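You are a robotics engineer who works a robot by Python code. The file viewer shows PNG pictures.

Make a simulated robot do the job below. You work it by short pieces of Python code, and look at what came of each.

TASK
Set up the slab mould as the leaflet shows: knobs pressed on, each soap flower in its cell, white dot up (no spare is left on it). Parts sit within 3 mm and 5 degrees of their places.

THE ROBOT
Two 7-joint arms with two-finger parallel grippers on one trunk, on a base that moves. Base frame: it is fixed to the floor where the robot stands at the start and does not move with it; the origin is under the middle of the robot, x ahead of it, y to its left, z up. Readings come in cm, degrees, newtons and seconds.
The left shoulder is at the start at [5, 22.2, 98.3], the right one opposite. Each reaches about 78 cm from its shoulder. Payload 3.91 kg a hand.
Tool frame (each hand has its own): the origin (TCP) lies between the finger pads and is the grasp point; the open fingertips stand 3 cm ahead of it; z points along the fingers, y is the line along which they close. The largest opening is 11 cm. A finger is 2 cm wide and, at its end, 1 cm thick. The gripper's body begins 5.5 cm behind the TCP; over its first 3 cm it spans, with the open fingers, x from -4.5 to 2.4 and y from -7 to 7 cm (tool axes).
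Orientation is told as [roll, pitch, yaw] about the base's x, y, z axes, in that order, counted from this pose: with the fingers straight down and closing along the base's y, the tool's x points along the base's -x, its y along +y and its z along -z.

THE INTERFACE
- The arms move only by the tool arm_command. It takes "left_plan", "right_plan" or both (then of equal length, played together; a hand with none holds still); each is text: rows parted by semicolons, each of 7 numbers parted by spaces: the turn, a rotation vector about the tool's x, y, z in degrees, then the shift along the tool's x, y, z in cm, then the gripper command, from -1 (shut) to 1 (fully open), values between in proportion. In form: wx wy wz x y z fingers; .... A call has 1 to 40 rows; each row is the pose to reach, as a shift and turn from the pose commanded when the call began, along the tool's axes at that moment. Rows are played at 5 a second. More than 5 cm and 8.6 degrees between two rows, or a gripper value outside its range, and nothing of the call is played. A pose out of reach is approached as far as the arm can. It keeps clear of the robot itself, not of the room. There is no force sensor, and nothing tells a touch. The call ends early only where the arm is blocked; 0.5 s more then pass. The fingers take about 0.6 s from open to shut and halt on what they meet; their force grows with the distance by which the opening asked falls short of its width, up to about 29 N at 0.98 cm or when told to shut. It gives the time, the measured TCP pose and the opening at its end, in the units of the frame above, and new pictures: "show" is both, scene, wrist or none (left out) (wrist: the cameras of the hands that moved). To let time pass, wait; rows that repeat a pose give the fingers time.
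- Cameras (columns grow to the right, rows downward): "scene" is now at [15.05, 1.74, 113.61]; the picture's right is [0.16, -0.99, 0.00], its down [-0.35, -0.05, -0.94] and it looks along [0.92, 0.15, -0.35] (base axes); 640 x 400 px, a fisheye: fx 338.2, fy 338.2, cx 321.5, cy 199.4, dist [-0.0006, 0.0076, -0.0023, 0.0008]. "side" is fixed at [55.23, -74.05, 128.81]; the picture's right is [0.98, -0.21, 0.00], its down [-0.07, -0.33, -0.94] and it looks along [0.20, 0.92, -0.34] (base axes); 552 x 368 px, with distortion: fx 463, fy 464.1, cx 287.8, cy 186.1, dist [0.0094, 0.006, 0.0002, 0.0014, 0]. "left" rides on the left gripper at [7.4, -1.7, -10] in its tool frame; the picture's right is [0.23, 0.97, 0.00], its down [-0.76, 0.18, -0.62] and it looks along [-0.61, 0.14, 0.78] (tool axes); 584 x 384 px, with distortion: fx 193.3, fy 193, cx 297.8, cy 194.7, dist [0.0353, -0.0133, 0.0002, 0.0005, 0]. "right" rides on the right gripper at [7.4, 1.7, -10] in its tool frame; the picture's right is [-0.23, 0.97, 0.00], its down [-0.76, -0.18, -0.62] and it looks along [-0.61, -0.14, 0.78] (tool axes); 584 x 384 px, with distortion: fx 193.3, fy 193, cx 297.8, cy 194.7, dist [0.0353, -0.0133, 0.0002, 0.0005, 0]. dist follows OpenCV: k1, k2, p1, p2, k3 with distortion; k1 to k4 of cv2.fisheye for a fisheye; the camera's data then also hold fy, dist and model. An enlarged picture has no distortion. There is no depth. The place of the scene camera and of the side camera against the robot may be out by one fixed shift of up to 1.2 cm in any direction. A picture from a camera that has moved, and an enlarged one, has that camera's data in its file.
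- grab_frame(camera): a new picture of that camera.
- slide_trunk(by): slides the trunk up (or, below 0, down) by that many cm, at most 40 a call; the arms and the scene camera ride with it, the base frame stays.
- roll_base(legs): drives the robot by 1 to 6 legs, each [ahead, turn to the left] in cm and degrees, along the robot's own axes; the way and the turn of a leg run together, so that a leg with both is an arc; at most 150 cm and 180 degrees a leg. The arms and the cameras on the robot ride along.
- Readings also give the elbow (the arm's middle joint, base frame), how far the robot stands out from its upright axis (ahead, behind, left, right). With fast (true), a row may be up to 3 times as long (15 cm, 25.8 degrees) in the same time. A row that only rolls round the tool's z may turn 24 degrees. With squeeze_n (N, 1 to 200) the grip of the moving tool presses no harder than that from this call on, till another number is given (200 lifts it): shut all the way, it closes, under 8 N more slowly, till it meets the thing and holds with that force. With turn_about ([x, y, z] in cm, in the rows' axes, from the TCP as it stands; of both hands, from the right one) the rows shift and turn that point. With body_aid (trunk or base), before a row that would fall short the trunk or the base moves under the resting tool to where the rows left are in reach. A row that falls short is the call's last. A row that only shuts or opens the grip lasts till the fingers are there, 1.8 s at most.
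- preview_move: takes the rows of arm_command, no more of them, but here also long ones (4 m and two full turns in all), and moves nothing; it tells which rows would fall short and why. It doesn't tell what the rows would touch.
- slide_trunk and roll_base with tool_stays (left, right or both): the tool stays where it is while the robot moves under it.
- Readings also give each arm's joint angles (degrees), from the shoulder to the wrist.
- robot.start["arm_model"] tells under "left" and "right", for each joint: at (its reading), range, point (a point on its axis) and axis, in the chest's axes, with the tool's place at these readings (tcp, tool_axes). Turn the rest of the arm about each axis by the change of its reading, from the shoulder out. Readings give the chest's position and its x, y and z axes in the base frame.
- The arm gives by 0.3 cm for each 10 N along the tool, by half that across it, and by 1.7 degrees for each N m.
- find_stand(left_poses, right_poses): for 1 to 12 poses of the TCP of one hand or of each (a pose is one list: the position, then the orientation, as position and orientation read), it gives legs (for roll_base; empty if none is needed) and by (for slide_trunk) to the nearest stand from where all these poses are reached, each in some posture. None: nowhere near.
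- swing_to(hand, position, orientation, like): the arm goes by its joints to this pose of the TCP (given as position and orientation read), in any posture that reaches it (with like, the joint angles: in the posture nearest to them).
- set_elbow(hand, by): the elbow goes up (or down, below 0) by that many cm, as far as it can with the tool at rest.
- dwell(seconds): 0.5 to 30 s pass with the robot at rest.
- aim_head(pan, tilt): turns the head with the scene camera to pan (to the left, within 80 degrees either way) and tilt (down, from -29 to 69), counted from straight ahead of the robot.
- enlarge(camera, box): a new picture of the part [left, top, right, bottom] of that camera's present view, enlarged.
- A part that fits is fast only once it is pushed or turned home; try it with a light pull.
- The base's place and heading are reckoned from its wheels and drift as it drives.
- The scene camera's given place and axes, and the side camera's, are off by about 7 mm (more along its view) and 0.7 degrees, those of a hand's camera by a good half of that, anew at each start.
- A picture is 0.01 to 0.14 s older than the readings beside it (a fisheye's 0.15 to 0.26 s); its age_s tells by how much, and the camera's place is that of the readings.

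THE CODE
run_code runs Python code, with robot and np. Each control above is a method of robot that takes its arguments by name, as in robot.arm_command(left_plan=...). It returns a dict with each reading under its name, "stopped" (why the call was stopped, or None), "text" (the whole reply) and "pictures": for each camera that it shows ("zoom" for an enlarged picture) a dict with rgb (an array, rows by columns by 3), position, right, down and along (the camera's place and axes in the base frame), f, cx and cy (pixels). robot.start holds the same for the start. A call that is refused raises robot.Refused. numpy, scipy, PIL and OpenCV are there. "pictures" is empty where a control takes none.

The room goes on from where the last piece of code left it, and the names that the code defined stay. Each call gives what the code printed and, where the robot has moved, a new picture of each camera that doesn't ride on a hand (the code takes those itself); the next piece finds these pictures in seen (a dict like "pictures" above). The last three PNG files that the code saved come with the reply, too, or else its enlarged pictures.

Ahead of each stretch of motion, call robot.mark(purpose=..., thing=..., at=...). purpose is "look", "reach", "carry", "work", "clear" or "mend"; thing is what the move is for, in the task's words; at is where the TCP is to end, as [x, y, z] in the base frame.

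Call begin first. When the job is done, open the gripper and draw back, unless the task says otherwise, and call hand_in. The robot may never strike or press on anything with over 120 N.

Request:
begin()

```text
The code runs in /workdir/runs/start0.
clock: 0.0
left_position: [38.38, 23.13, 113.98]
left_orientation: [0.0, -0.1, 0.1]
left_opening: 10.97
left_joint angles: [149.9, 36.9, -112.9, 77.7, 132.9, -115.2, 40.9]
left_elbow: [18.12, 38.56, 119.81]
right_position: [38.7, -11.43, 111.92]
right_orientation: [0.1, -0.1, -0.1]
right_opening: 10.98
right_joint angles: [133.8, 25.1, -89.7, 77.7, -52.6, 115.2, -118.6]
right_elbow: [24.82, -32.93, 117.63]
trunk travel left (down, up): [-22.5, 25.7]
robot x, y, heading: [-0.07, -0.04, 0.2]
stands out: [43.3, 29.3, 45.8, 39.3]
chest position: [0.02, -0.01, 98.38]
chest axes: [[1.0, 0.0, 0.0], [0.0, 1.0, 0.0], [0.0, 0.0, 1.0]]
head pan, tilt: [8.9, 20.7]
at 0 s; pictures: scene, side
```

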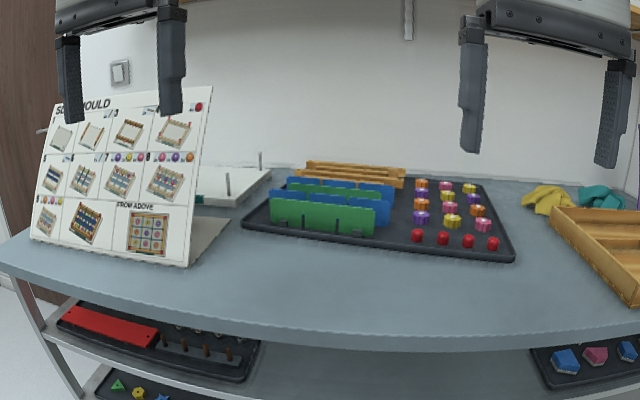

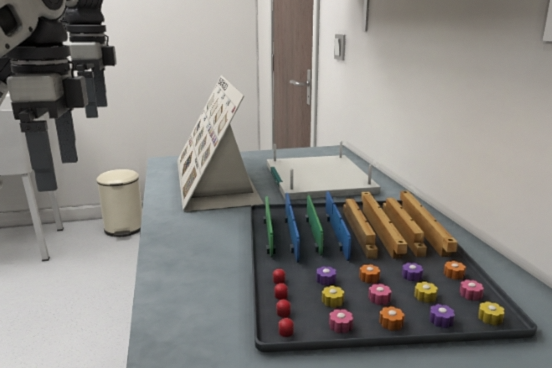

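```python
print(robot.start.keys())
print(robot.start['text'])
print(robot.start['arm_model'])
r=robot.enlarge(camera='scene',box=[20,80,230,270])
print(r.keys(), {k:(v.shape if hasattr(v,'shape') else v) for k,v in r['pictures']['zoom'].items()})
```

```text
dict_keys(['stopped', 'text', 'clock', 'left_position', 'left_orientation', 'left_opening', 'left_joint angles', 'left_elbow', 'right_position', 'right_orientation', 'right_opening', 'right_joint angles', 'right_elbow', 'trunk travel left (down, up)', 'robot x, y, heading', 'stands out', 'chest position', 'chest axes', 'head pan, tilt', 'pictures', 'arm_model'])
clock: 0.0
left_position: [38.38, 23.13, 113.98]
left_orientation: [0.0, -0.1, 0.1]
left_opening: 10.97
left_joint angles: [149.9, 36.9, -112.9, 77.7, 132.9, -115.2, 40.9]
left_elbow: [18.12, 38.56, 119.81]
right_position: [38.7, -11.43, 111.92]
right_orientation: [0.1, -0.1, -0.1]
right_opening: 10.98
right_joint angles: [133.8, 25.1, -89.7, 77.7, -52.6, 115.2, -118.6]
right_elbow: [24.82, -32.93, 117.63]
trunk travel left (down, up): [-22.5, 25.7]
robot x, y, heading: [-0.07, -0.04, 0.2]
stands out: [43.3, 29.3, 45.8, 39.3]
chest position: [0.02, -0.01, 98.38]
chest axes: [[1.0, 0.0, 0.0], [0.0, 1.0, 0.0], [0.0, 0.0, 1.0]]
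head pan, tilt: [8.9, 20.7]
{'left': {'at': [149.94, 36.91, -112.86, 77.68, 132.88, -115.17, 40.86], 'range': [[-66.0, 170.0], [-23.0, 147.0], [-147.0, 147.0], [2.0, 144.0], [-164.0, 164.0], [-115.0, 115.0], [-172.0, 172.0]], 'point': [[5.0, 15.78, 0.0], [5.0, 22.22, 0.0], [8.58, 27.59, 6.18], [18.15, 38.62, 21.16], [24.98, 34.66, 26.32], [38.39, 23.07, 34.65], [38.39, 23.07, 29.15]], 'axis': [[0.0, -1.0, 0.0], [-0.8655, 0.0, 0.5009], [-0.4005, -0.6005, -0.6921], [0.6807, 0.3106, -0.6634], [-0.6847, 0.5916, -0.4256], [-0.654, -0.7565, 0.0005], [0.0001, 0.0006, 1.0]], 'slides': [False, False, False, False, False, False, False], 'tcp': [38.38, 23.06, 15.65], 'tool_axes': [[-1.0, -0.0003, 0.0001], [-0.0003, 1.0, -0.0006], [-0.0001, -0.0006, -1.0]]}, 'right': {'at': [133.85, 25.12, -89.7, 77.65, -52.63, 115.16, -118.59], 'range': [[-66.0, 170.0], [-23.0, 147.0], [-147.0, 147.0], [2.0, 144.0], [-164.0, 164.0], [-115.0, 115.0], [-172.0, 172.0]], 'point': [[5.0, -15.78, 0.0], [5.0, -22.22, 0.0], [10.83, -26.01, 5.6], [25.04, -33.05, 19.26], [30.2, -26.95, 24.28], [38.72, -11.4, 32.6], [38.71, -11.4, 27.1]], 'axis': [[0.0, -1.0, 0.0], [0.6927, 0.0, -0.7212], [0.653, -0.4245, 0.6272], [-0.6943, -0.0047, 0.7197], [0.4351, 0.7937, 0.425], [-0.877, 0.4805, 0.0005], [-0.0005, 0.0001, -1.0]], 'slides': [False, False, False, False, False, False, False], 'tcp': [38.71, -11.4, 13.6], 'tool_axes': [[-1.0, 0.0022, 0.0005], [0.0022, 1.0, 0.0001], [-0.0005, 0.0001, -1.0]]}}
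dict_keys(['stopped', 'text', '1.83 times; it has an f, cx and cy of its own', 'pictures']) {'position': (3,), 'right': (3,), 'down': (3,), 'along': (3,), 'f': 618.8, 'cx': 811.8, 'cy': 389.5, 'age_s': 0.206, 'rgb': (640, 640, 3)}
at 0 s; pictures: 002_zoom.png
```

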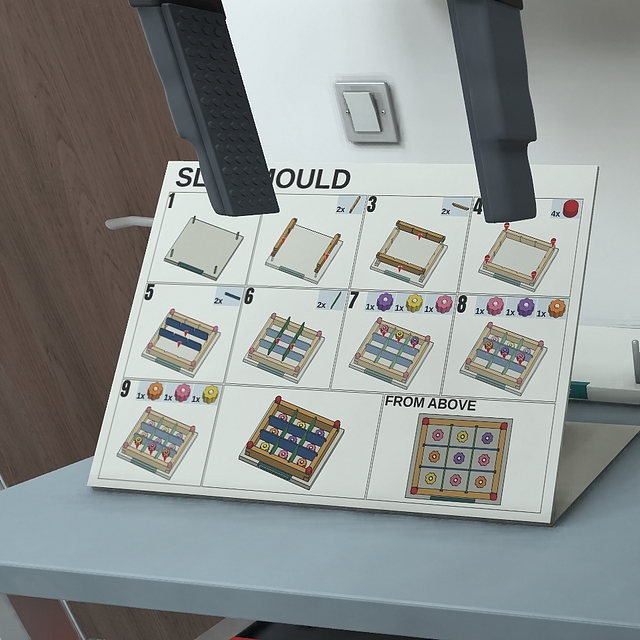

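```python
from PIL import Image
import cv2, os
def zoom(cam,box,name=None):
    r=robot.enlarge(camera=cam,box=box)
    p=r['pictures']['zoom']
    if name: Image.fromarray(p['rgb']).save(name)
    return p
z1=zoom('scene',[45,105,120,165],'a1.png')
z2=zoom('scene',[105,100,205,160],'a2.png')
z3=zoom('scene',[35,148,110,210],'a3.png')
```

```text
at 0 s; pictures: a1.png, a2.png, a3.png
```

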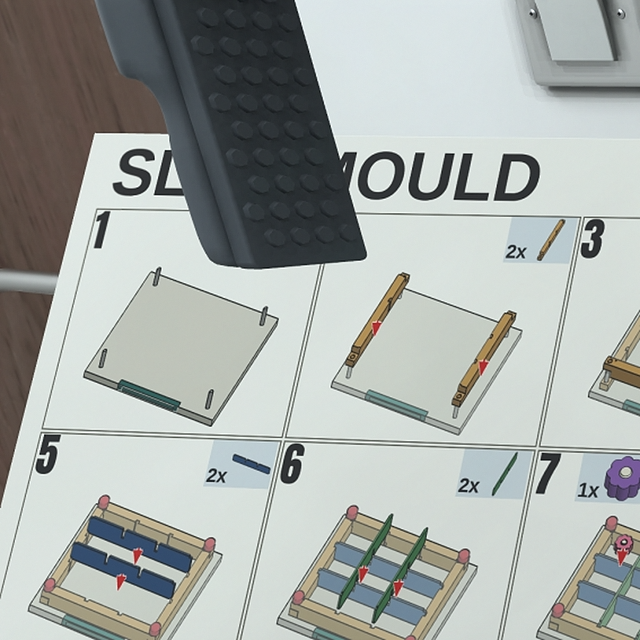

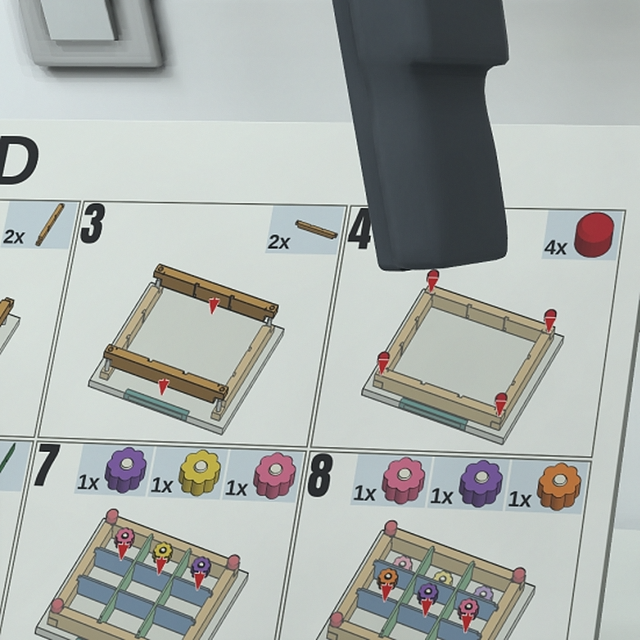

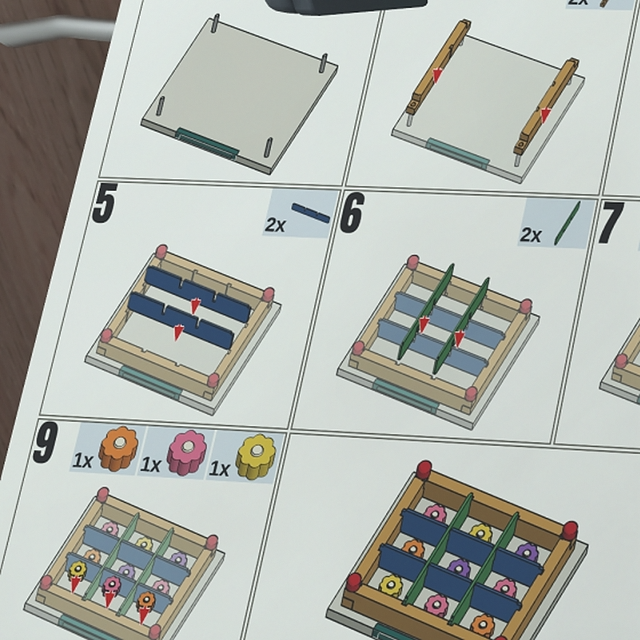

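```python
z1=zoom('scene',[100,145,200,205],'a1.png')
z2=zoom('scene',[28,188,115,255],'a2.png')
z3=zoom('scene',[110,198,185,262],'a3.png')
```

```text
at 0 s; pictures: a1.png, a2.png, a3.png
```

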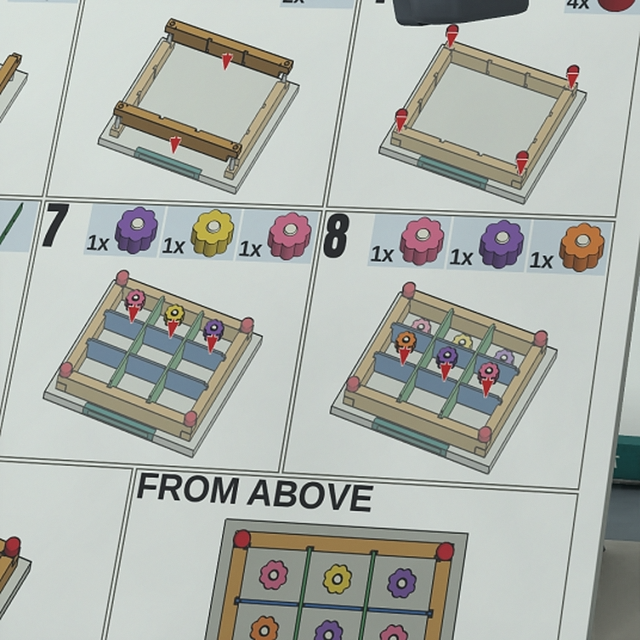

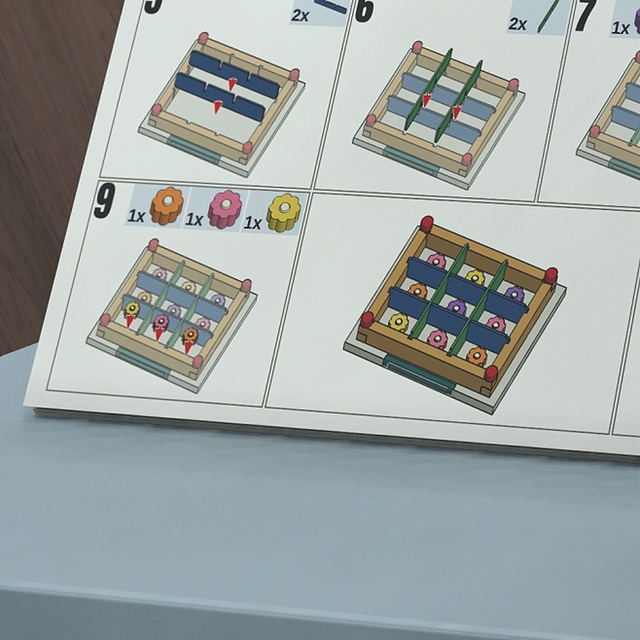

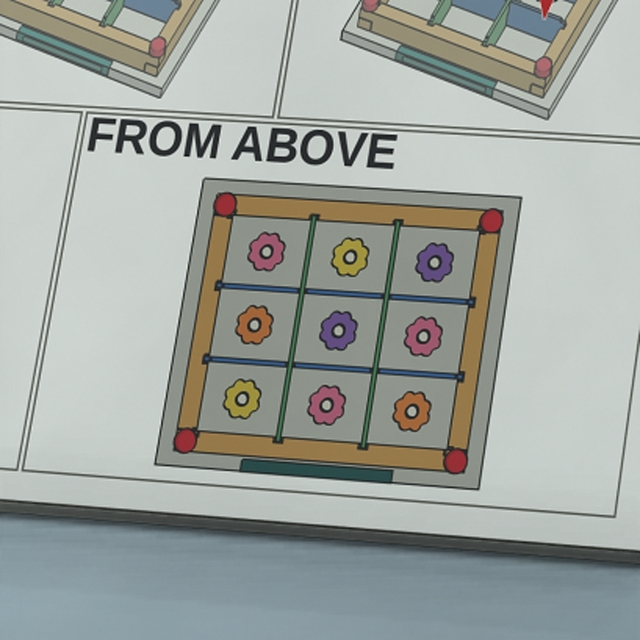

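```python
s1=zoom('scene',[235,150,410,260],'a1.png')
s2=zoom('scene',[390,165,525,270],'a2.png')
s3=zoom('scene',[185,140,295,230],'a3.png')
```

```text
at 0 s; pictures: a1.png, a2.png, a3.png
```

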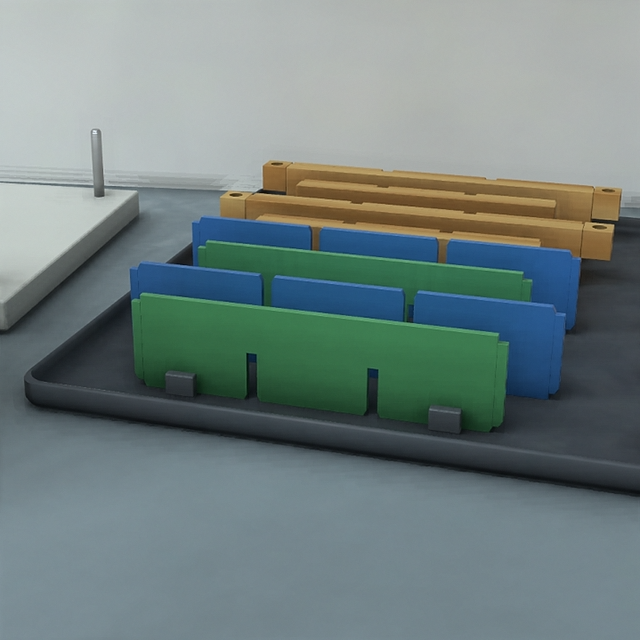

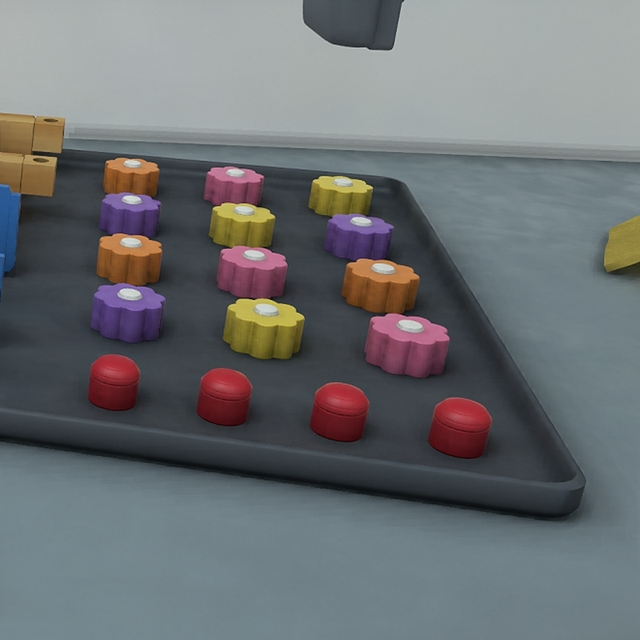

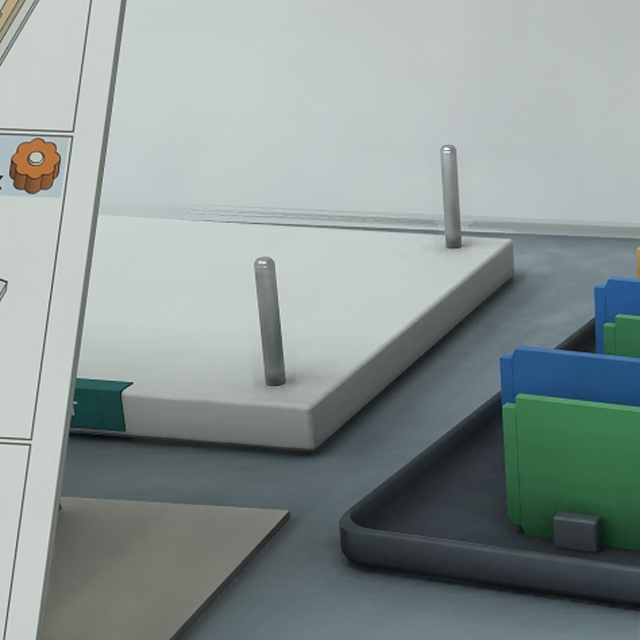

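```python
d1=zoom('side',[250,130,390,215],'a1.png')
d2=zoom('side',[325,180,470,270],'a2.png')
d3=zoom('side',[245,185,365,270],'a3.png')
```

```text
at 0 s; pictures: a1.png, a2.png, a3.png
```

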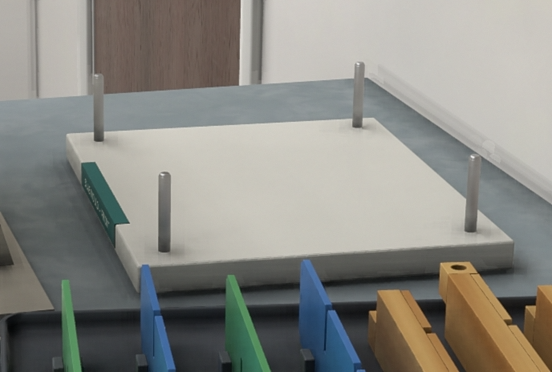

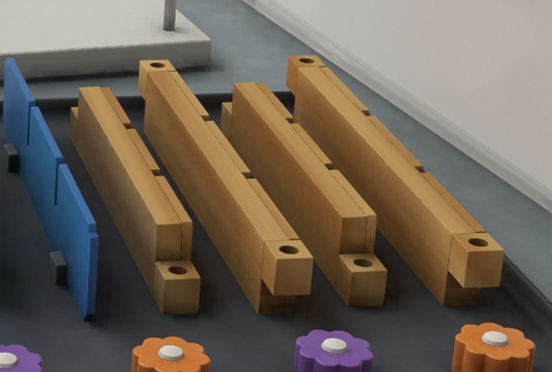

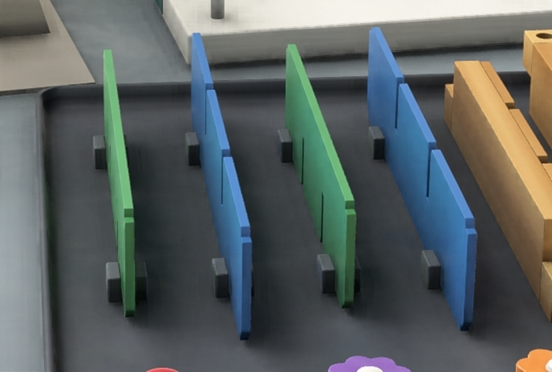

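```python
def ray(p,u,v):
    d=p['right']*(u-p['cx'])/p['f']+p['down']*(v-p['cy'])/p.get('fy',p['f'])+p['along']
    return np.array(p['position'],float), d/np.linalg.norm(d)
def tri(*obs):
    A=np.zeros((3,3));b=np.zeros(3);R=[]
    for p,u,v in obs:
        o,d=ray(p,u,v);M=np.eye(3)-np.outer(d,d);A+=M;b+=M@o;R.append((o,M))
    X=np.linalg.solve(A,b)
    return X,[round(float(np.linalg.norm(M@(X-o))),2) for o,M in R]
def onz(p,u,v,z):
    o,d=ray(p,u,v);return o+d*(z-o[2])/d[2]
def proj(p,X):
    q=np.array(X,float)-p['position'];w=q@p['along']
    return np.array([p['cx']+p['f']*(q@p['right'])/w,p['cy']+p.get('fy',p['f'])*(q@p['down'])/w]).T
np.set_printoptions(precision=2,suppress=True,linewidth=150)
print('pin FR top',tri((s3,264,259),(d1,165,174)))
print('pin FR bot',tri((s3,275,381),(d1,164,249)))
print('pin BR top',tri((s3,449,146),(d1,475,156)))
print('pin BR bot',tri((s3,454,245),(d1,470,230)))
print('base corner FR top',tri((s3,311,406),(d1,138,266)))
print('base corner BR top',tri((s3,512,240),(d1,513,240)))
print('hole wall2 right',tri((s1,598,226),(d2,288,249)))
print('hole wall2 left',tri((s1,236,196),(d2,157,65)))
print('hole wall4 right',tri((s1,608,190),(d2,478,242)))
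print('hole wall4 left',tri((s1,276,163),(d2,306,60)))
print('green right top',tri((s1,498,333),(d3,129,209)))
print('green left top',tri((s1,141,293),(d3,107,50)))
print({k:v for k,v in robot.start['pictures']['scene'].items() if k!='rgb'})
print({k:v for k,v in robot.start['pictures']['side'].items() if k!='rgb'})
```

```text
pin FR top (array([79.72, 32.54, 93.73]), [0.05, 0.05])
pin FR bot (array([79.68, 32.6 , 88.67]), [0.03, 0.03])
pin BR top (array([100.15,  31.89,  93.75]), [0.06, 0.06])
pin BR bot (array([100.17,  31.97,  88.65]), [0.07, 0.07])
base corner FR top (array([77.47, 30.16, 88.58]), [0.01, 0.01])
base corner BR top (array([102.16,  29.57,  88.56]), [0.02, 0.02])
hole wall2 right (array([91.35, -4.73, 90.78]), [0.12, 0.12])
hole wall2 left (array([94.48, 19.97, 90.78]), [0.06, 0.06])
hole wall4 right (array([100.55,  -6.  ,  90.75]), [0.14, 0.14])
hole wall4 left (array([103.7 ,  18.84,  90.84]), [0.0, 0.0])
green right top (array([68.77,  1.42, 91.99]), [0.1, 0.1])
green left top (array([71.08, 19.76, 92.04]), [0.02, 0.02])
{'position': array([ 15.05,   1.74, 113.61]), 'right': array([ 0.16, -0.99,  0.  ]), 'down': array([-0.35, -0.05, -0.94]), 'along': array([ 0.92,  0.15, -0.35]), 'f': 338.2, 'cx': 321.5, 'cy': 199.4, 'fy': 338.2, 'dist': array([-0.  ,  0.01, -0.  ,  0.  ]), 'model': 'fisheye', 'age_s': 0.206}
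{'position': array([ 55.23, -74.05, 128.81]), 'right': array([ 0.98, -0.21,  0.  ]), 'down': array([-0.07, -0.33, -0.94]), 'along': array([ 0.2 ,  0.92, -0.34]), 'f': 463.0, 'cx': 287.8, 'cy': 186.1, 'fy': 464.1, 'dist': array([0.01, 0.01, 0.  , 0.  , 0.  ]), 'model': 'radial', 'age_s': 0.051}
at 0 s; pictures: none, as the robot has not moved
```

```python
print('FL',onz(d1,98,139,88.66),'BL',onz(d1,357.5,126,88.66))
print('FLtop',onz(d1,97,75,93.74),'BLtop',onz(d1,360,63,93.74))
e1=zoom('side',[385,215,470,272],'a1.png')
e2=zoom('side',[335,183,420,240],'a2.png')
e3=zoom('scene',[280,150,345,205],'a3.png')
```

```text
FL [80.17 57.36 88.66] BL [100.62  56.47  88.66]
FLtop [80.1  57.17 93.74] BLtop [100.59  56.37  93.74]
at 0 s; pictures: a1.png, a2.png, a3.png
```

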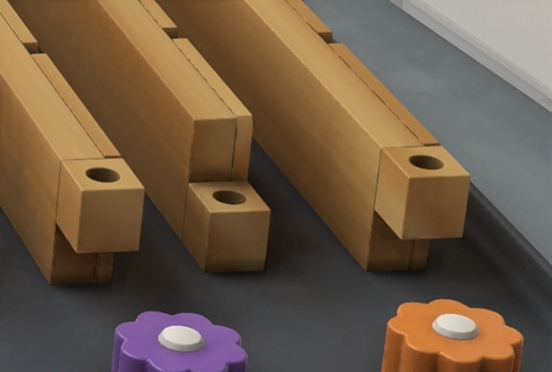

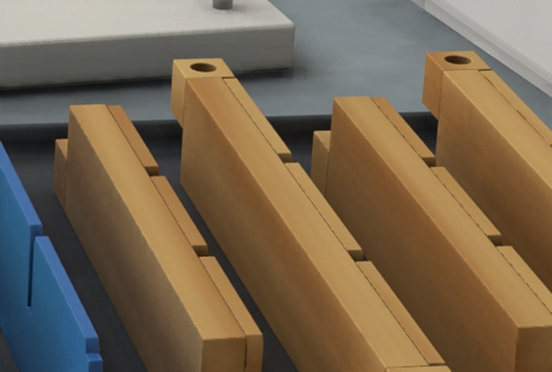

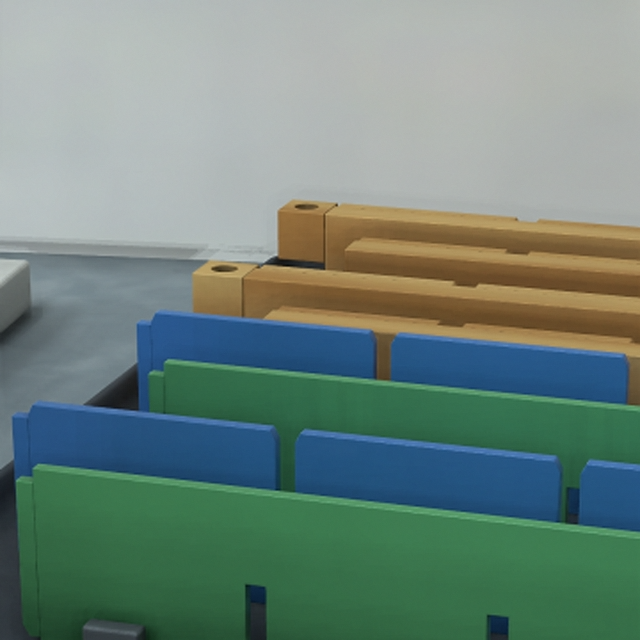

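```python
e4=zoom('scene',[70,112,115,157],'a1.png')
e5=zoom('scene',[108,112,153,157],'a2.png')
e6=zoom('scene',[350,155,415,210],'a3.png')
```

```text
at 0 s; pictures: a1.png, a2.png, a3.png
```

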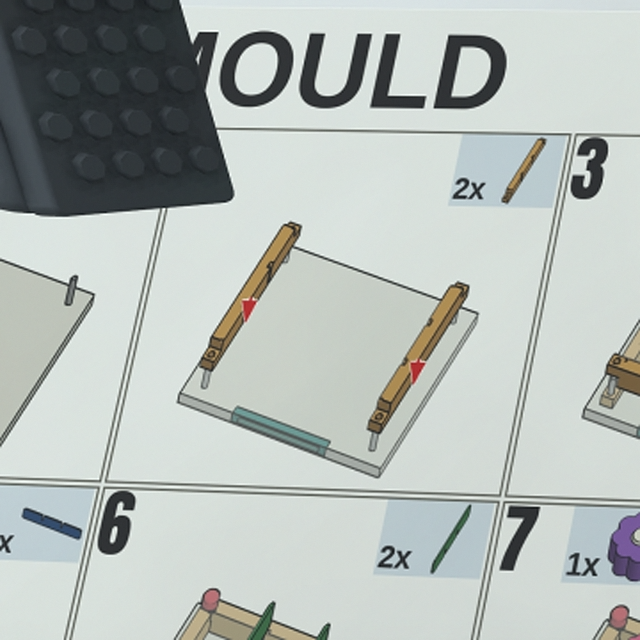

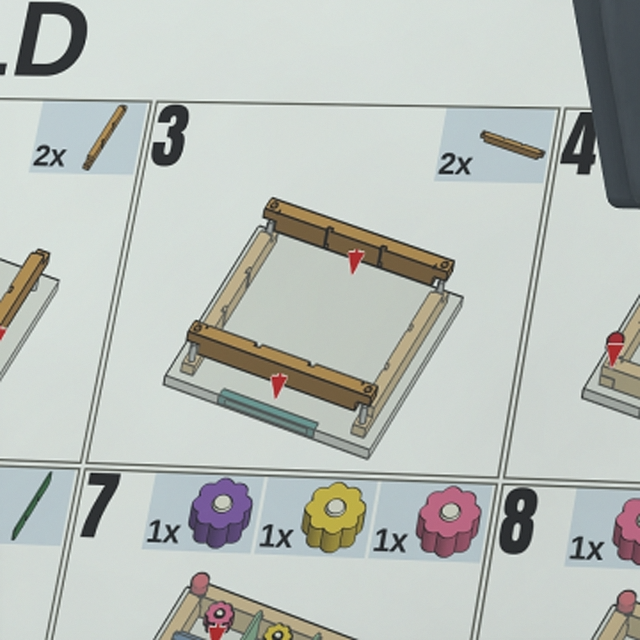

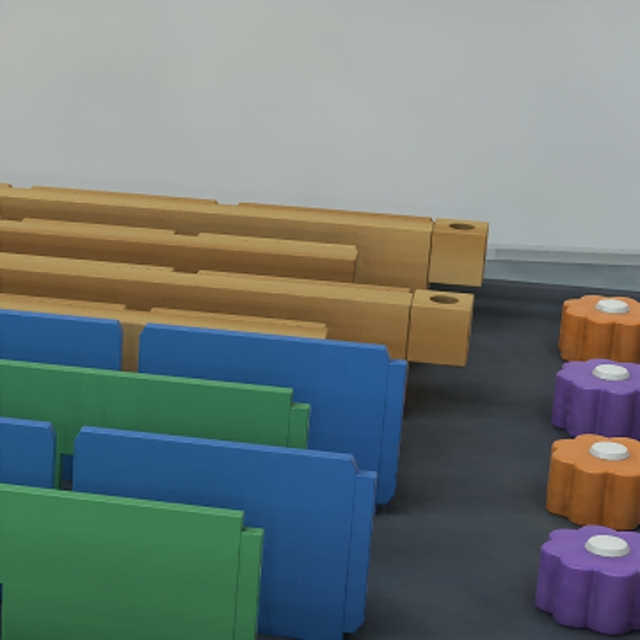

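```python
def ray(p,u,v):
    if 'dist' in p and p['dist'] is not None:
        K=np.array([[p['f'],0,p['cx']],[0,p.get('fy',p['f']),p['cy']],[0,0,1.]])
        pt=np.array([[[u,v]]],float)
        if p.get('model')=='fisheye': x,y=cv2.fisheye.undistortPoints(pt,K,np.array(p['dist'],float))[0,0]
        else: x,y=cv2.undistortPoints(pt,K,np.array(p['dist'],float))[0,0]
    else:
        x=(u-p['cx'])/p['f'];y=(v-p['cy'])/p.get('fy',p['f'])
    d=p['right']*x+p['down']*y+p['along']
    return np.array(p['position'],float), d/np.linalg.norm(d)
def proj(p,X):
    X=np.atleast_2d(np.array(X,float))
    q=(X-p['position'])@np.array([p['right'],p['down'],p['along']]).T
    K=np.array([[p['f'],0,p['cx']],[0,p.get('fy',p['f']),p['cy']],[0,0,1.]])
    if 'dist' in p and p['dist'] is not None:
        if p.get('model')=='fisheye': o=cv2.fisheye.projectPoints(q[:,None,:].copy(),np.zeros(3),np.zeros(3),K,np.array(p['dist'],float))[0][:,0]
        else: o=cv2.projectPoints(q.copy(),np.zeros(3),np.zeros(3),K,np.array(p['dist'],float))[0][:,0]
    else: o=(q/q[:,2:])@K.T; o=o[:,:2]
    return o[0] if len(o)==1 else o
S0=robot.start['pictures']['scene'];D0=robot.start['pictures']['side']
print('base bottom corner',tri((s3,313,449),(d1,139,293)))
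zt=86.6
for uv in [(0,262),(100,300),(321,336),(500,336),(630,322),(480,180),(600,187)]: print('scene',uv,onz(S0,*uv,zt))
for uv in [(128,365),(140,250),(147,157),(335,146),(400,188),(545,290)]: print('side',uv,onz(D0,*uv,zt))
print('leaflet top right',tri((S0,213,87),(D0,243,95)),'leaflet bottom right',tri((S0,188,267),(D0,183,209)))
print('leaflet top left',tri((S0,57,103),(D0,222,76)),'leaflet bottom left',tri((S0,30,238),(D0,178,160)))
for P in ([102,6,91,0,0,83],[100.4,44,93,0,0,-90],[90,57,93,0,0,0]):
    for side in ('left_poses','right_poses'):
        try: print(P,side,robot.find_stand(**{side:[P]})['text'])
        except Exception as e: print(e)
```

```text
base bottom corner (array([77.56, 30.29, 86.72]), [0.02, 0.02])
scene (0, 262) [41.98 69.32 86.6 ]
scene (100, 300) [41.43 37.39 86.6 ]
scene (321, 336) [42.87  6.18 86.6 ]
scene (500, 336) [ 44.02 -15.    86.6 ]
scene (630, 322) [ 44.68 -37.12  86.6 ]
scene (480, 180) [108.99 -30.49  86.6 ]
scene (600, 187) [112.29 -78.45  86.6 ]
side (128, 365) [ 45.44 -22.    86.6 ]
side (140, 250) [44.47 10.64 86.6 ]
side (147, 157) [41.66 76.97 86.6 ]
side (335, 146) [105.51  76.99  86.6 ]
side (400, 188) [109.05  32.22  86.6 ]
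side (545, 290) [110.95 -18.24  86.6 ]
leaflet top right (array([ 67.71,  28.57, 112.81]), [0.14, 0.14]) leaflet bottom right (array([52.76, 28.27, 87.14]), [0.11, 0.11])
leaflet top left (array([ 66.4 ,  69.37, 113.01]), [0.49, 0.49]) leaflet bottom left (array([51.55, 70.1 , 87.11]), [0.14, 0.14])
[102, 6, 91, 0, 0, 83] left_poses legs: None
by: None
[102, 6, 91, 0, 0, 83] right_poses legs: None
by: None
[100.4, 44, 93, 0, 0, -90] left_poses legs: None
by: None
[100.4, 44, 93, 0, 0, -90] right_poses legs: [[0.0, 56.3], [135.21, 0.0], [0.0, -56.3]]
by: 10.0
[90, 57, 93, 0, 0, 0] left_poses legs: [[0.0, 71.6], [47.43, 0.0], [0.0, -131.6]]
by: 10.0
[90, 57, 93, 0, 0, 0] right_poses legs: [[0.0, 61.9], [127.5, 0.0], [0.0, -61.9]]
by: 0.0
at 0 s; pictures: scene, side
```

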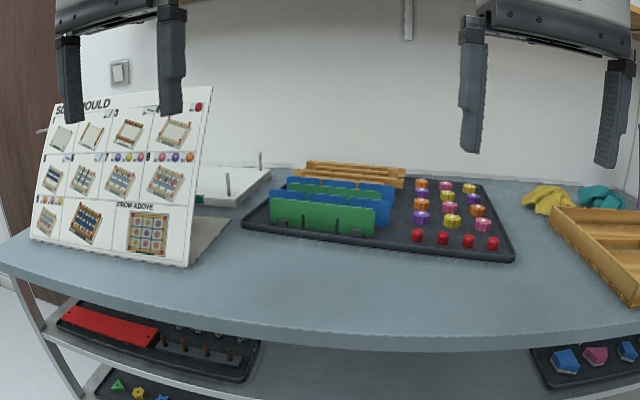

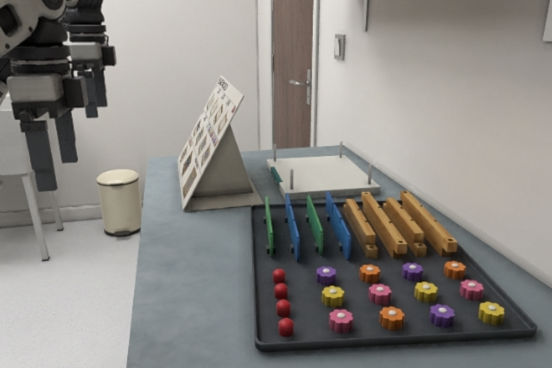

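```python
L0=robot.grab_frame(camera='left')['pictures']['left'];R0=robot.grab_frame(camera='right')['pictures']['right']
Image.fromarray(L0['rgb']).resize((1168,768),Image.LANCZOS).save('a1.png');Image.fromarray(R0['rgb']).resize((1168,768),Image.LANCZOS).save('a2.png')
print({k:v for k,v in L0.items() if k!='rgb'})
print([m for m in dir(robot) if not m.startswith('_')])
for x in (85,90,93,96,99,102):
    for side in ('left_poses','right_poses'):
        r=robot.find_stand(**{side:[[x,6,91,0,0,90]]});print(x,side,r['legs'],r['by'])
```

```text
{'position': array([ 31.04,  21.27, 123.97]), 'right': array([-0.23,  0.97, -0.  ]), 'down': array([0.76, 0.18, 0.62]), 'along': array([ 0.61,  0.14, -0.78]), 'f': 193.3, 'cx': 297.8, 'cy': 194.7, 'fy': 193.0, 'dist': array([ 0.04, -0.01,  0.  ,  0.  ,  0.  ]), 'model': 'radial', 'age_s': 0.047}
['Refused', 'start']
85 left_poses [[15.0, 0.0], [0.0, -60.0]] 10.0
85 right_poses [[0.0, 26.6], [16.77, 0.0], [0.0, 33.4]] 10.0
90 left_poses [[15.0, 0.0], [0.0, -60.0]] 10.0
90 right_poses [[0.0, 26.6], [16.77, 0.0], [0.0, 33.4]] 10.0
93 left_poses None None
93 right_poses None None
96 left_poses None None
96 right_poses None None
99 left_poses None None
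99 right_poses None None
102 left_poses None None
102 right_poses None None
at 0 s; pictures: scene, side, a1.png, a2.png
```

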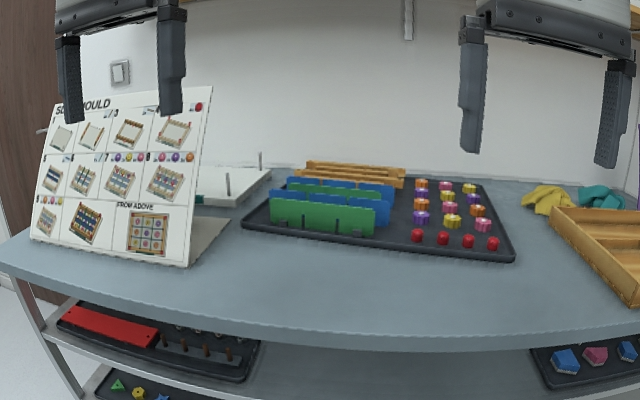

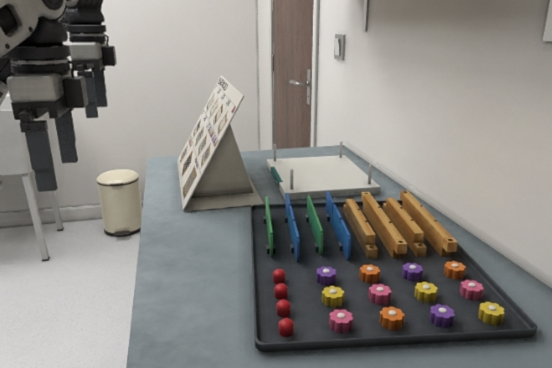

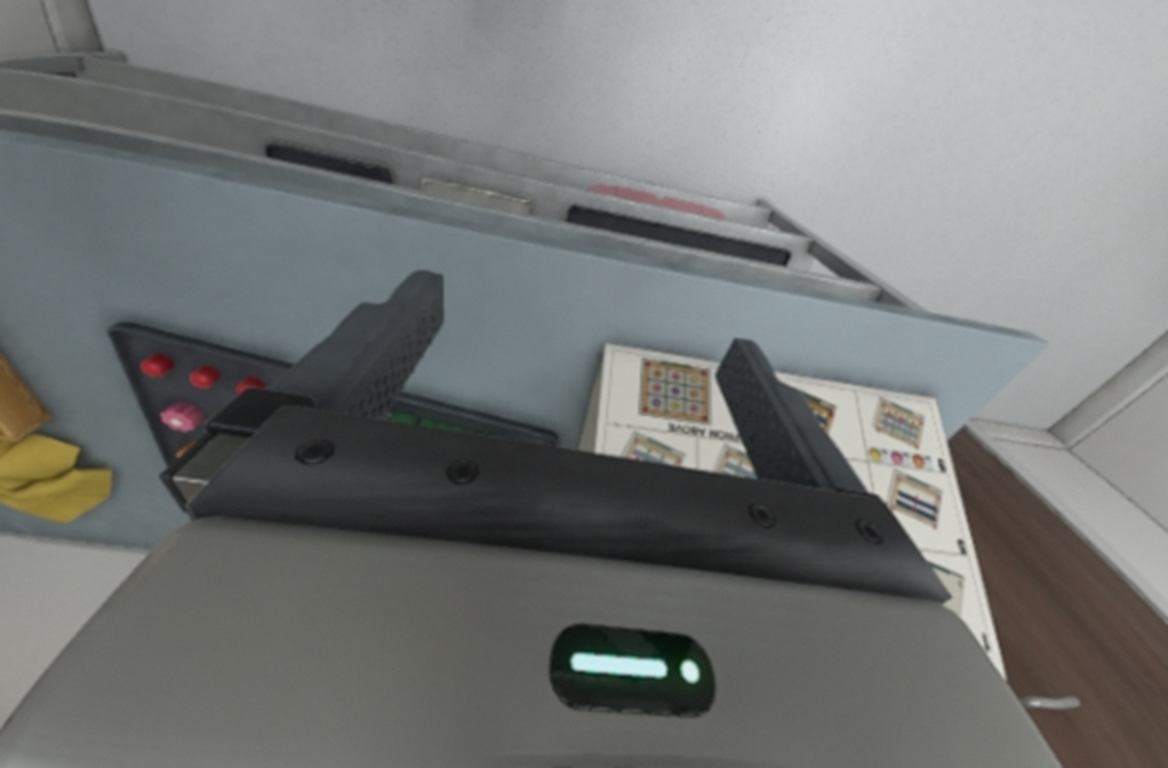

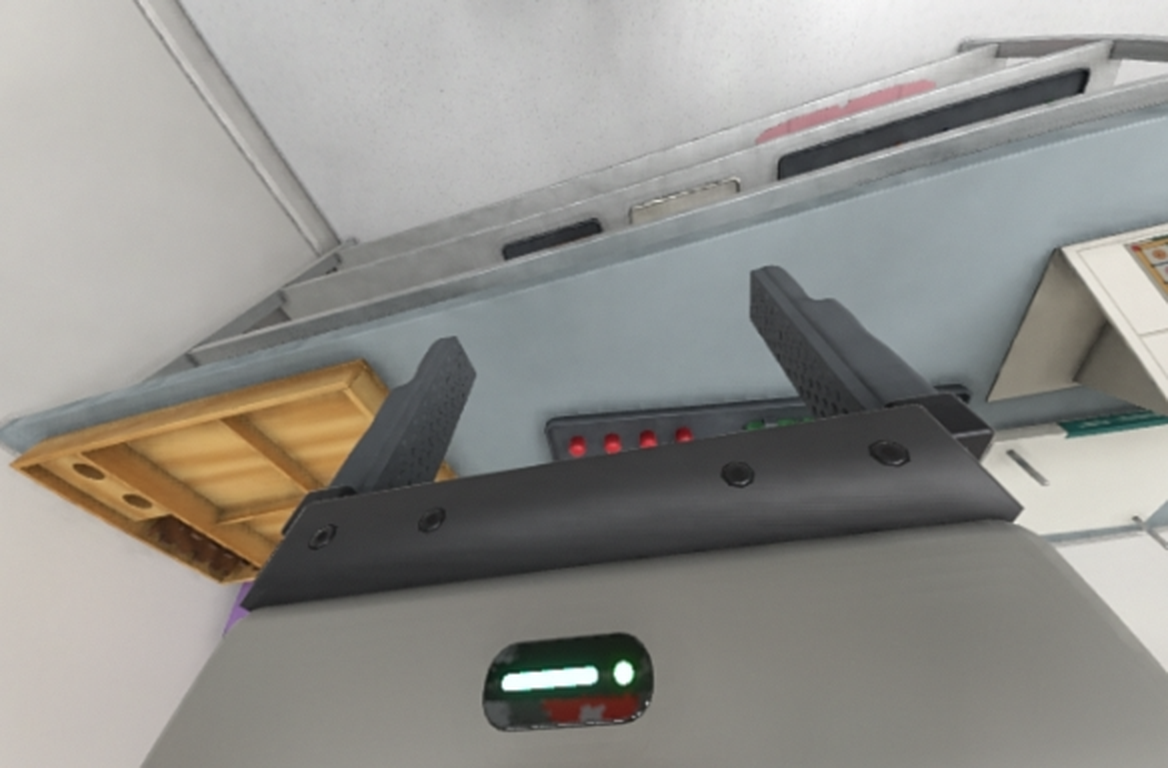

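```python
print('leg L foot',tri((L0,381,100.5),(R0,482,22)), onz(L0,381,100.5,0))
print('leg R foot',onz(R0,176,120,0), onz(L0,62,28,0))
print('shelf1 L',tri((L0,385,106),(R0,498,22)))
print('shelf2 L',tri((L0,405,119),(R0,556,21)))
print('apron L',onz(L0,440,144,70))
for uv in [(522,171),(400,147),(250,119),(100,84),(5,67)]: print(onz(L0,*uv,86.6))
for uv in [(580,54),(400,110),(200,165),(70,190)]: print(onz(R0,*uv,86.6))
print('top of picture floor',[onz(L0,u,0,0) for u in (150,250,350,450)])
print('right wall', onz(R0,100,10,0),onz(R0,165,115,0))
print('left room', onz(L0,483,213,0),onz(L0,533,222,0),onz(L0,583,175,0))
a=zoom('left',[300,60,460,180],'a1.png')
a=zoom('scene',[0,260,200,400],'a2.png')
a=zoom('side',[0,0,184,250],'a3.png')
```

```text
leg L foot (array([46.31, 74.46,  0.84]), [0.94, 0.94]) [47.36 74.95  0.  ]
leg R foot [ 52.12 -90.9    0.  ] [ 52.54 -90.65   0.  ]
shelf1 L (array([46.47, 72.36, 13.4 ]), [1.1, 1.1])
shelf2 L (array([45.93, 70.98, 39.66]), [0.53, 0.53])
apron L [45.09 66.97 70.  ]
[42.32 74.48 86.6 ]
[43.09 45.51 86.6 ]
[44.33 15.14 86.6 ]
[44.4 -9.6 86.6]
[ 44.87 -24.43  86.6 ]
[42.47 30.54 86.6 ]
[44.76  5.17 86.6 ]
[ 46.56 -34.06  86.6 ]
[ 45.81 -65.65  86.6 ]
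top of picture floor [array([ 33.03, -46.55,   0.  ]), array([22.87, -2.76,  0.  ]), array([12.76, 41.01,  0.  ]), array([ 2.67, 84.71,  0.  ])]
right wall [  1.04 -94.73   0.  ] [ 48.1  -95.46   0.  ]
left room [110.5  204.09   0.  ] [109.79 256.1    0.  ] [ 60.58 246.27   0.  ]
at 0 s; pictures: a1.png, a2.png, a3.png
```

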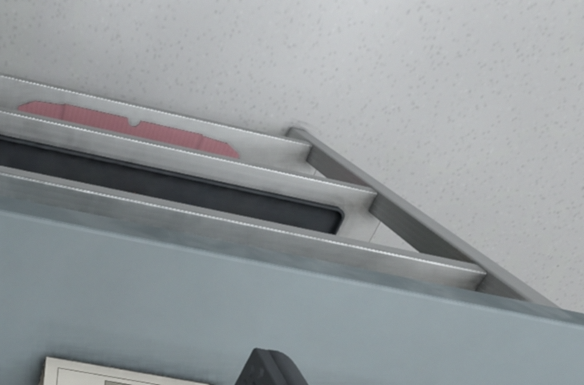

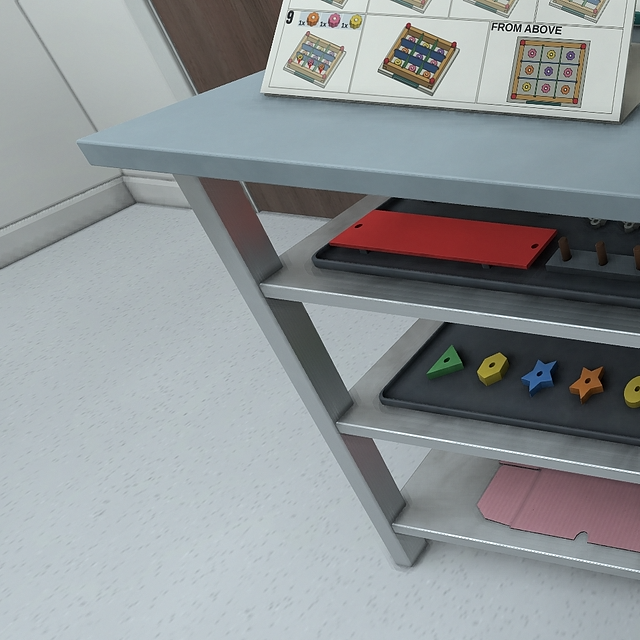

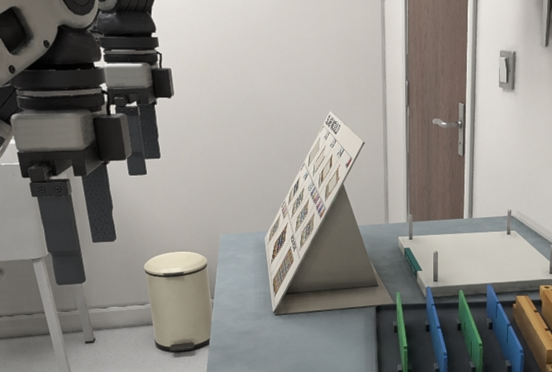

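```python
robot.mark(purpose='look',thing='room between the base and the table',at=robot.start['left_position'])
r=robot.aim_head(pan=0,tilt=69)
print(r['text'])
H1=r['pictures']['scene']
Image.fromarray(H1['rgb']).resize((1280,800),Image.LANCZOS).save('a1.png')
```

```text
clock: 1.6
left_position: [38.39, 23.13, 113.98]
left_orientation: [0.0, -0.1, 0.1]
left_opening: 10.97
left_joint angles: [149.9, 36.9, -112.9, 77.7, 132.9, -115.2, 40.9]
left_elbow: [18.12, 38.56, 119.81]
right_position: [38.7, -11.43, 111.92]
right_orientation: [0.1, -0.1, -0.1]
right_opening: 10.98
right_joint angles: [133.8, 25.1, -89.7, 77.7, -52.6, 115.2, -118.6]
right_elbow: [24.82, -32.93, 117.63]
trunk travel left (down, up): [-22.5, 25.7]
robot x, y, heading: [-0.07, -0.04, 0.2]
stands out: [43.3, 29.3, 45.8, 39.3]
chest position: [0.02, -0.01, 98.38]
chest axes: [[1.0, 0.0, 0.0], [0.0, 1.0, 0.0], [0.0, 0.0, 1.0]]
head pan, tilt: [-0.1, 68.8]
at 2 s; pictures: scene, side, a1.png
```

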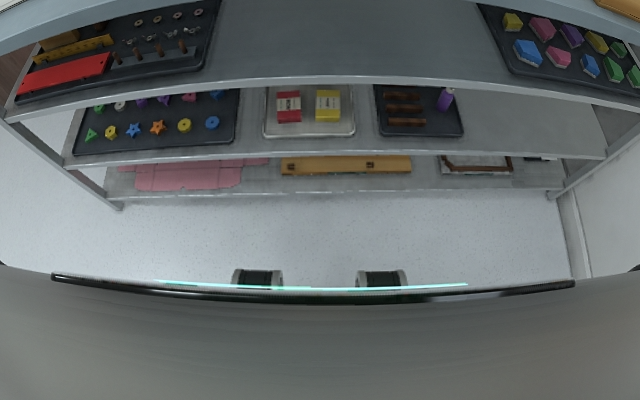

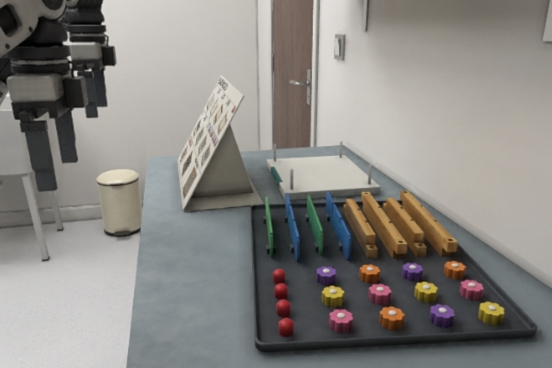

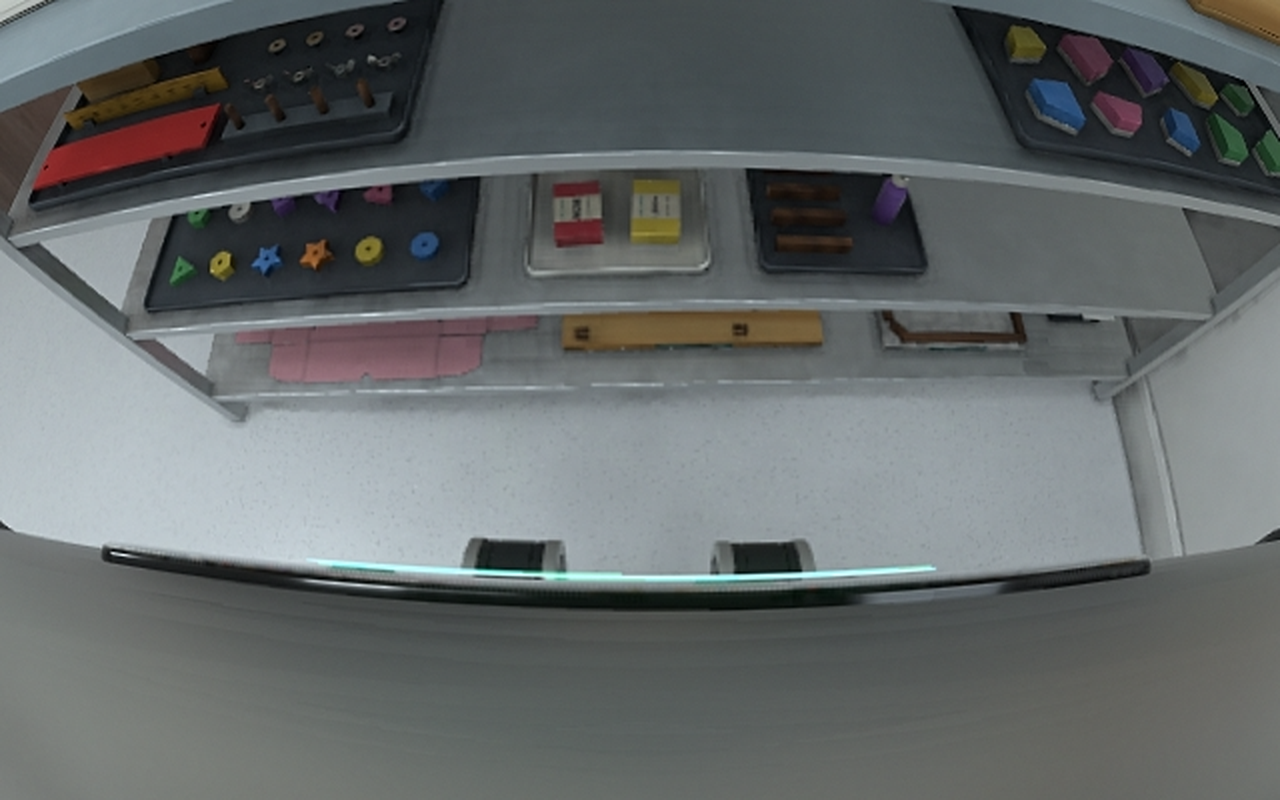

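```python
print({k:v for k,v in H1.items() if k!='rgb'})
for uv in [(234,270),(281,270),(358,271),(404,271)]:
    print(uv,[onz(H1,*uv,z) for z in (3,10,30,60)])
print('leg L foot',onz(H1,120,210,0),'leg R foot',onz(H1,551,199,0))
print('shelf1 L',tri((H1,107,196),(L0,385,106),(R0,498,22)))
print('shelf2 L',tri((H1,64,167),(L0,405,119),(R0,556,21)))
print('shelf3 L',tri((H1,8,121),(L0,440,144)))
for uv in [(150,197),(320,192),(500,189)]: print('s1',onz(H1,*uv,14))
for uv in [(150,160),(320,154),(550,155)]: print('s2',onz(H1,*uv,40.5))
for uv in [(100,102),(320,79),(550,94)]: print('s3',onz(H1,*uv,67))
a=zoom('scene',[215,240,425,310],'a1.png')
a=zoom('left',[150,0,350,80],'a2.png')
a=zoom('right',[200,0,400,80],'a3.png')
```

```text
{'position': array([ 10.32,  -0.01, 105.79]), 'right': array([-0., -1.,  0.]), 'down': array([-0.93,  0.  , -0.36]), 'along': array([ 0.36, -0.  , -0.93]), 'f': 338.2, 'cx': 321.5, 'cy': 199.4, 'fy': 338.2, 'dist': array([-0.  ,  0.01, -0.  ,  0.  ]), 'model': 'fisheye', 'age_s': 0.196}
(234, 270) [array([26.66, 27.31,  3.  ]), array([25.54, 25.45, 10.  ]), array([22.37, 20.13, 30.  ]), array([17.6 , 12.16, 60.  ])]
(281, 270) [array([27.04, 12.42,  3.  ]), array([25.9 , 11.57, 10.  ]), array([22.65,  9.15, 30.  ]), array([17.77,  5.53, 60.  ])]
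(358, 271) [array([ 26.72, -11.21,   3.  ]), array([ 25.6 , -10.45,  10.  ]), array([22.41, -8.27, 30.  ]), array([17.63, -5.  , 60.  ])]
(404, 271) [array([ 26.34, -25.71,   3.  ]), array([ 25.25, -23.96,  10.  ]), array([ 22.13, -18.96,  30.  ]), array([ 17.46, -11.46,  60.  ])]
leg L foot [47.25 75.83  0.  ] leg R foot [ 51.54 -91.48   0.  ]
shelf1 L (array([46.25, 70.93, 15.93]), [0.29, 1.0, 1.28])
shelf2 L (array([45.94, 71.26, 39.35]), [0.11, 0.58, 0.49])
shelf3 L (array([47.22, 73.77, 61.92]), [0.04, 0.04])
s1 [46.89 54.82 14.  ]
s1 [48.34  0.4  14.  ]
s1 [ 49.59 -58.22  14.  ]
s2 [45.89 41.11 40.5 ]
s2 [46.42  0.29 40.5 ]
s2 [ 48.18 -60.16  40.5 ]
s3 [43.48 38.19 67.  ]
s3 [44.81  0.18 67.  ]
s3 [ 45.56 -40.85  67.  ]
at 2 s; pictures: a1.png, a2.png, a3.png
```

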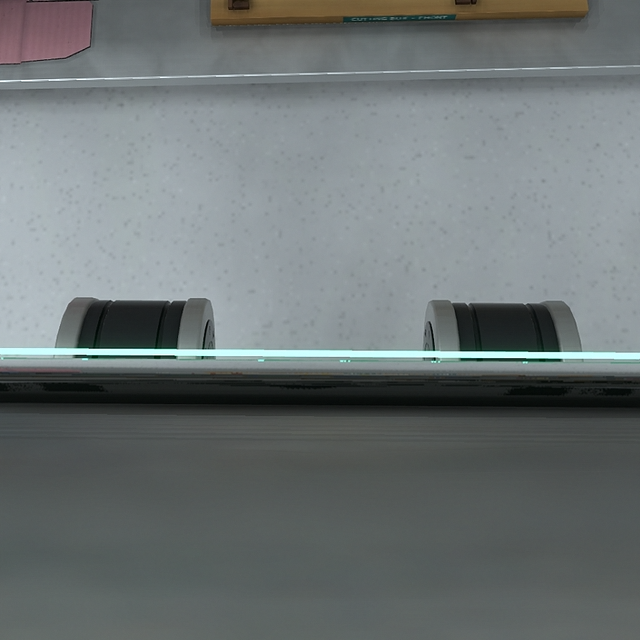

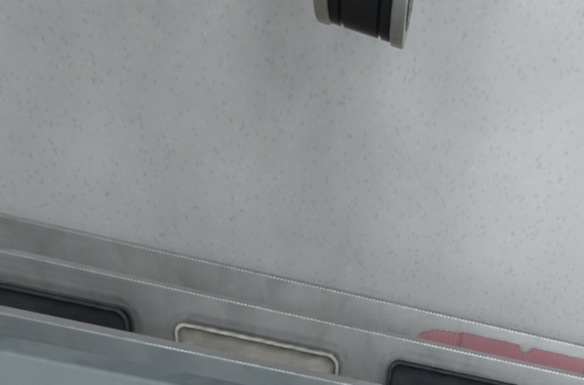

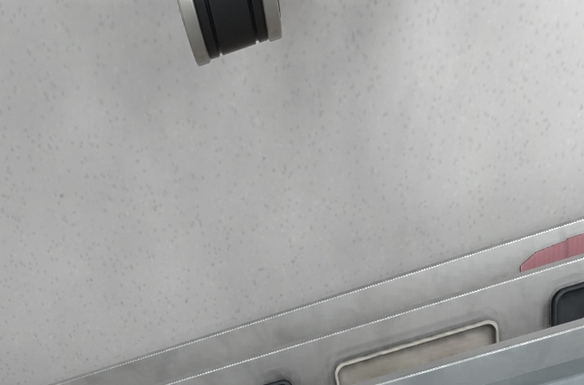

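```python
zl=zoom('left',[150,0,350,80]);zr=zoom('right',[200,0,400,80]);zs=zoom('scene',[215,240,425,310])
print(tri((zl,402,47),(zs,74,299)),tri((zl,318,20),(zs,208,299)))
print(tri((zr,200,65),(zs,565,302)),tri((zr,280,38),(zs,429,302)))
a=zoom('left',[60,0,520,20],'a2.png')
a=zoom('right',[60,0,520,20],'a3.png')
```

```text
(array([21.21, 16.41, 40.82]), [0.56, 0.56]) (array([21.25,  7.62, 39.84]), [0.43, 0.43])
(array([ 20.76, -16.31,  39.78]), [0.07, 0.07]) (array([20.78, -7.51, 38.74]), [0.31, 0.31])
at 2 s; pictures: a2.png, a3.png
```

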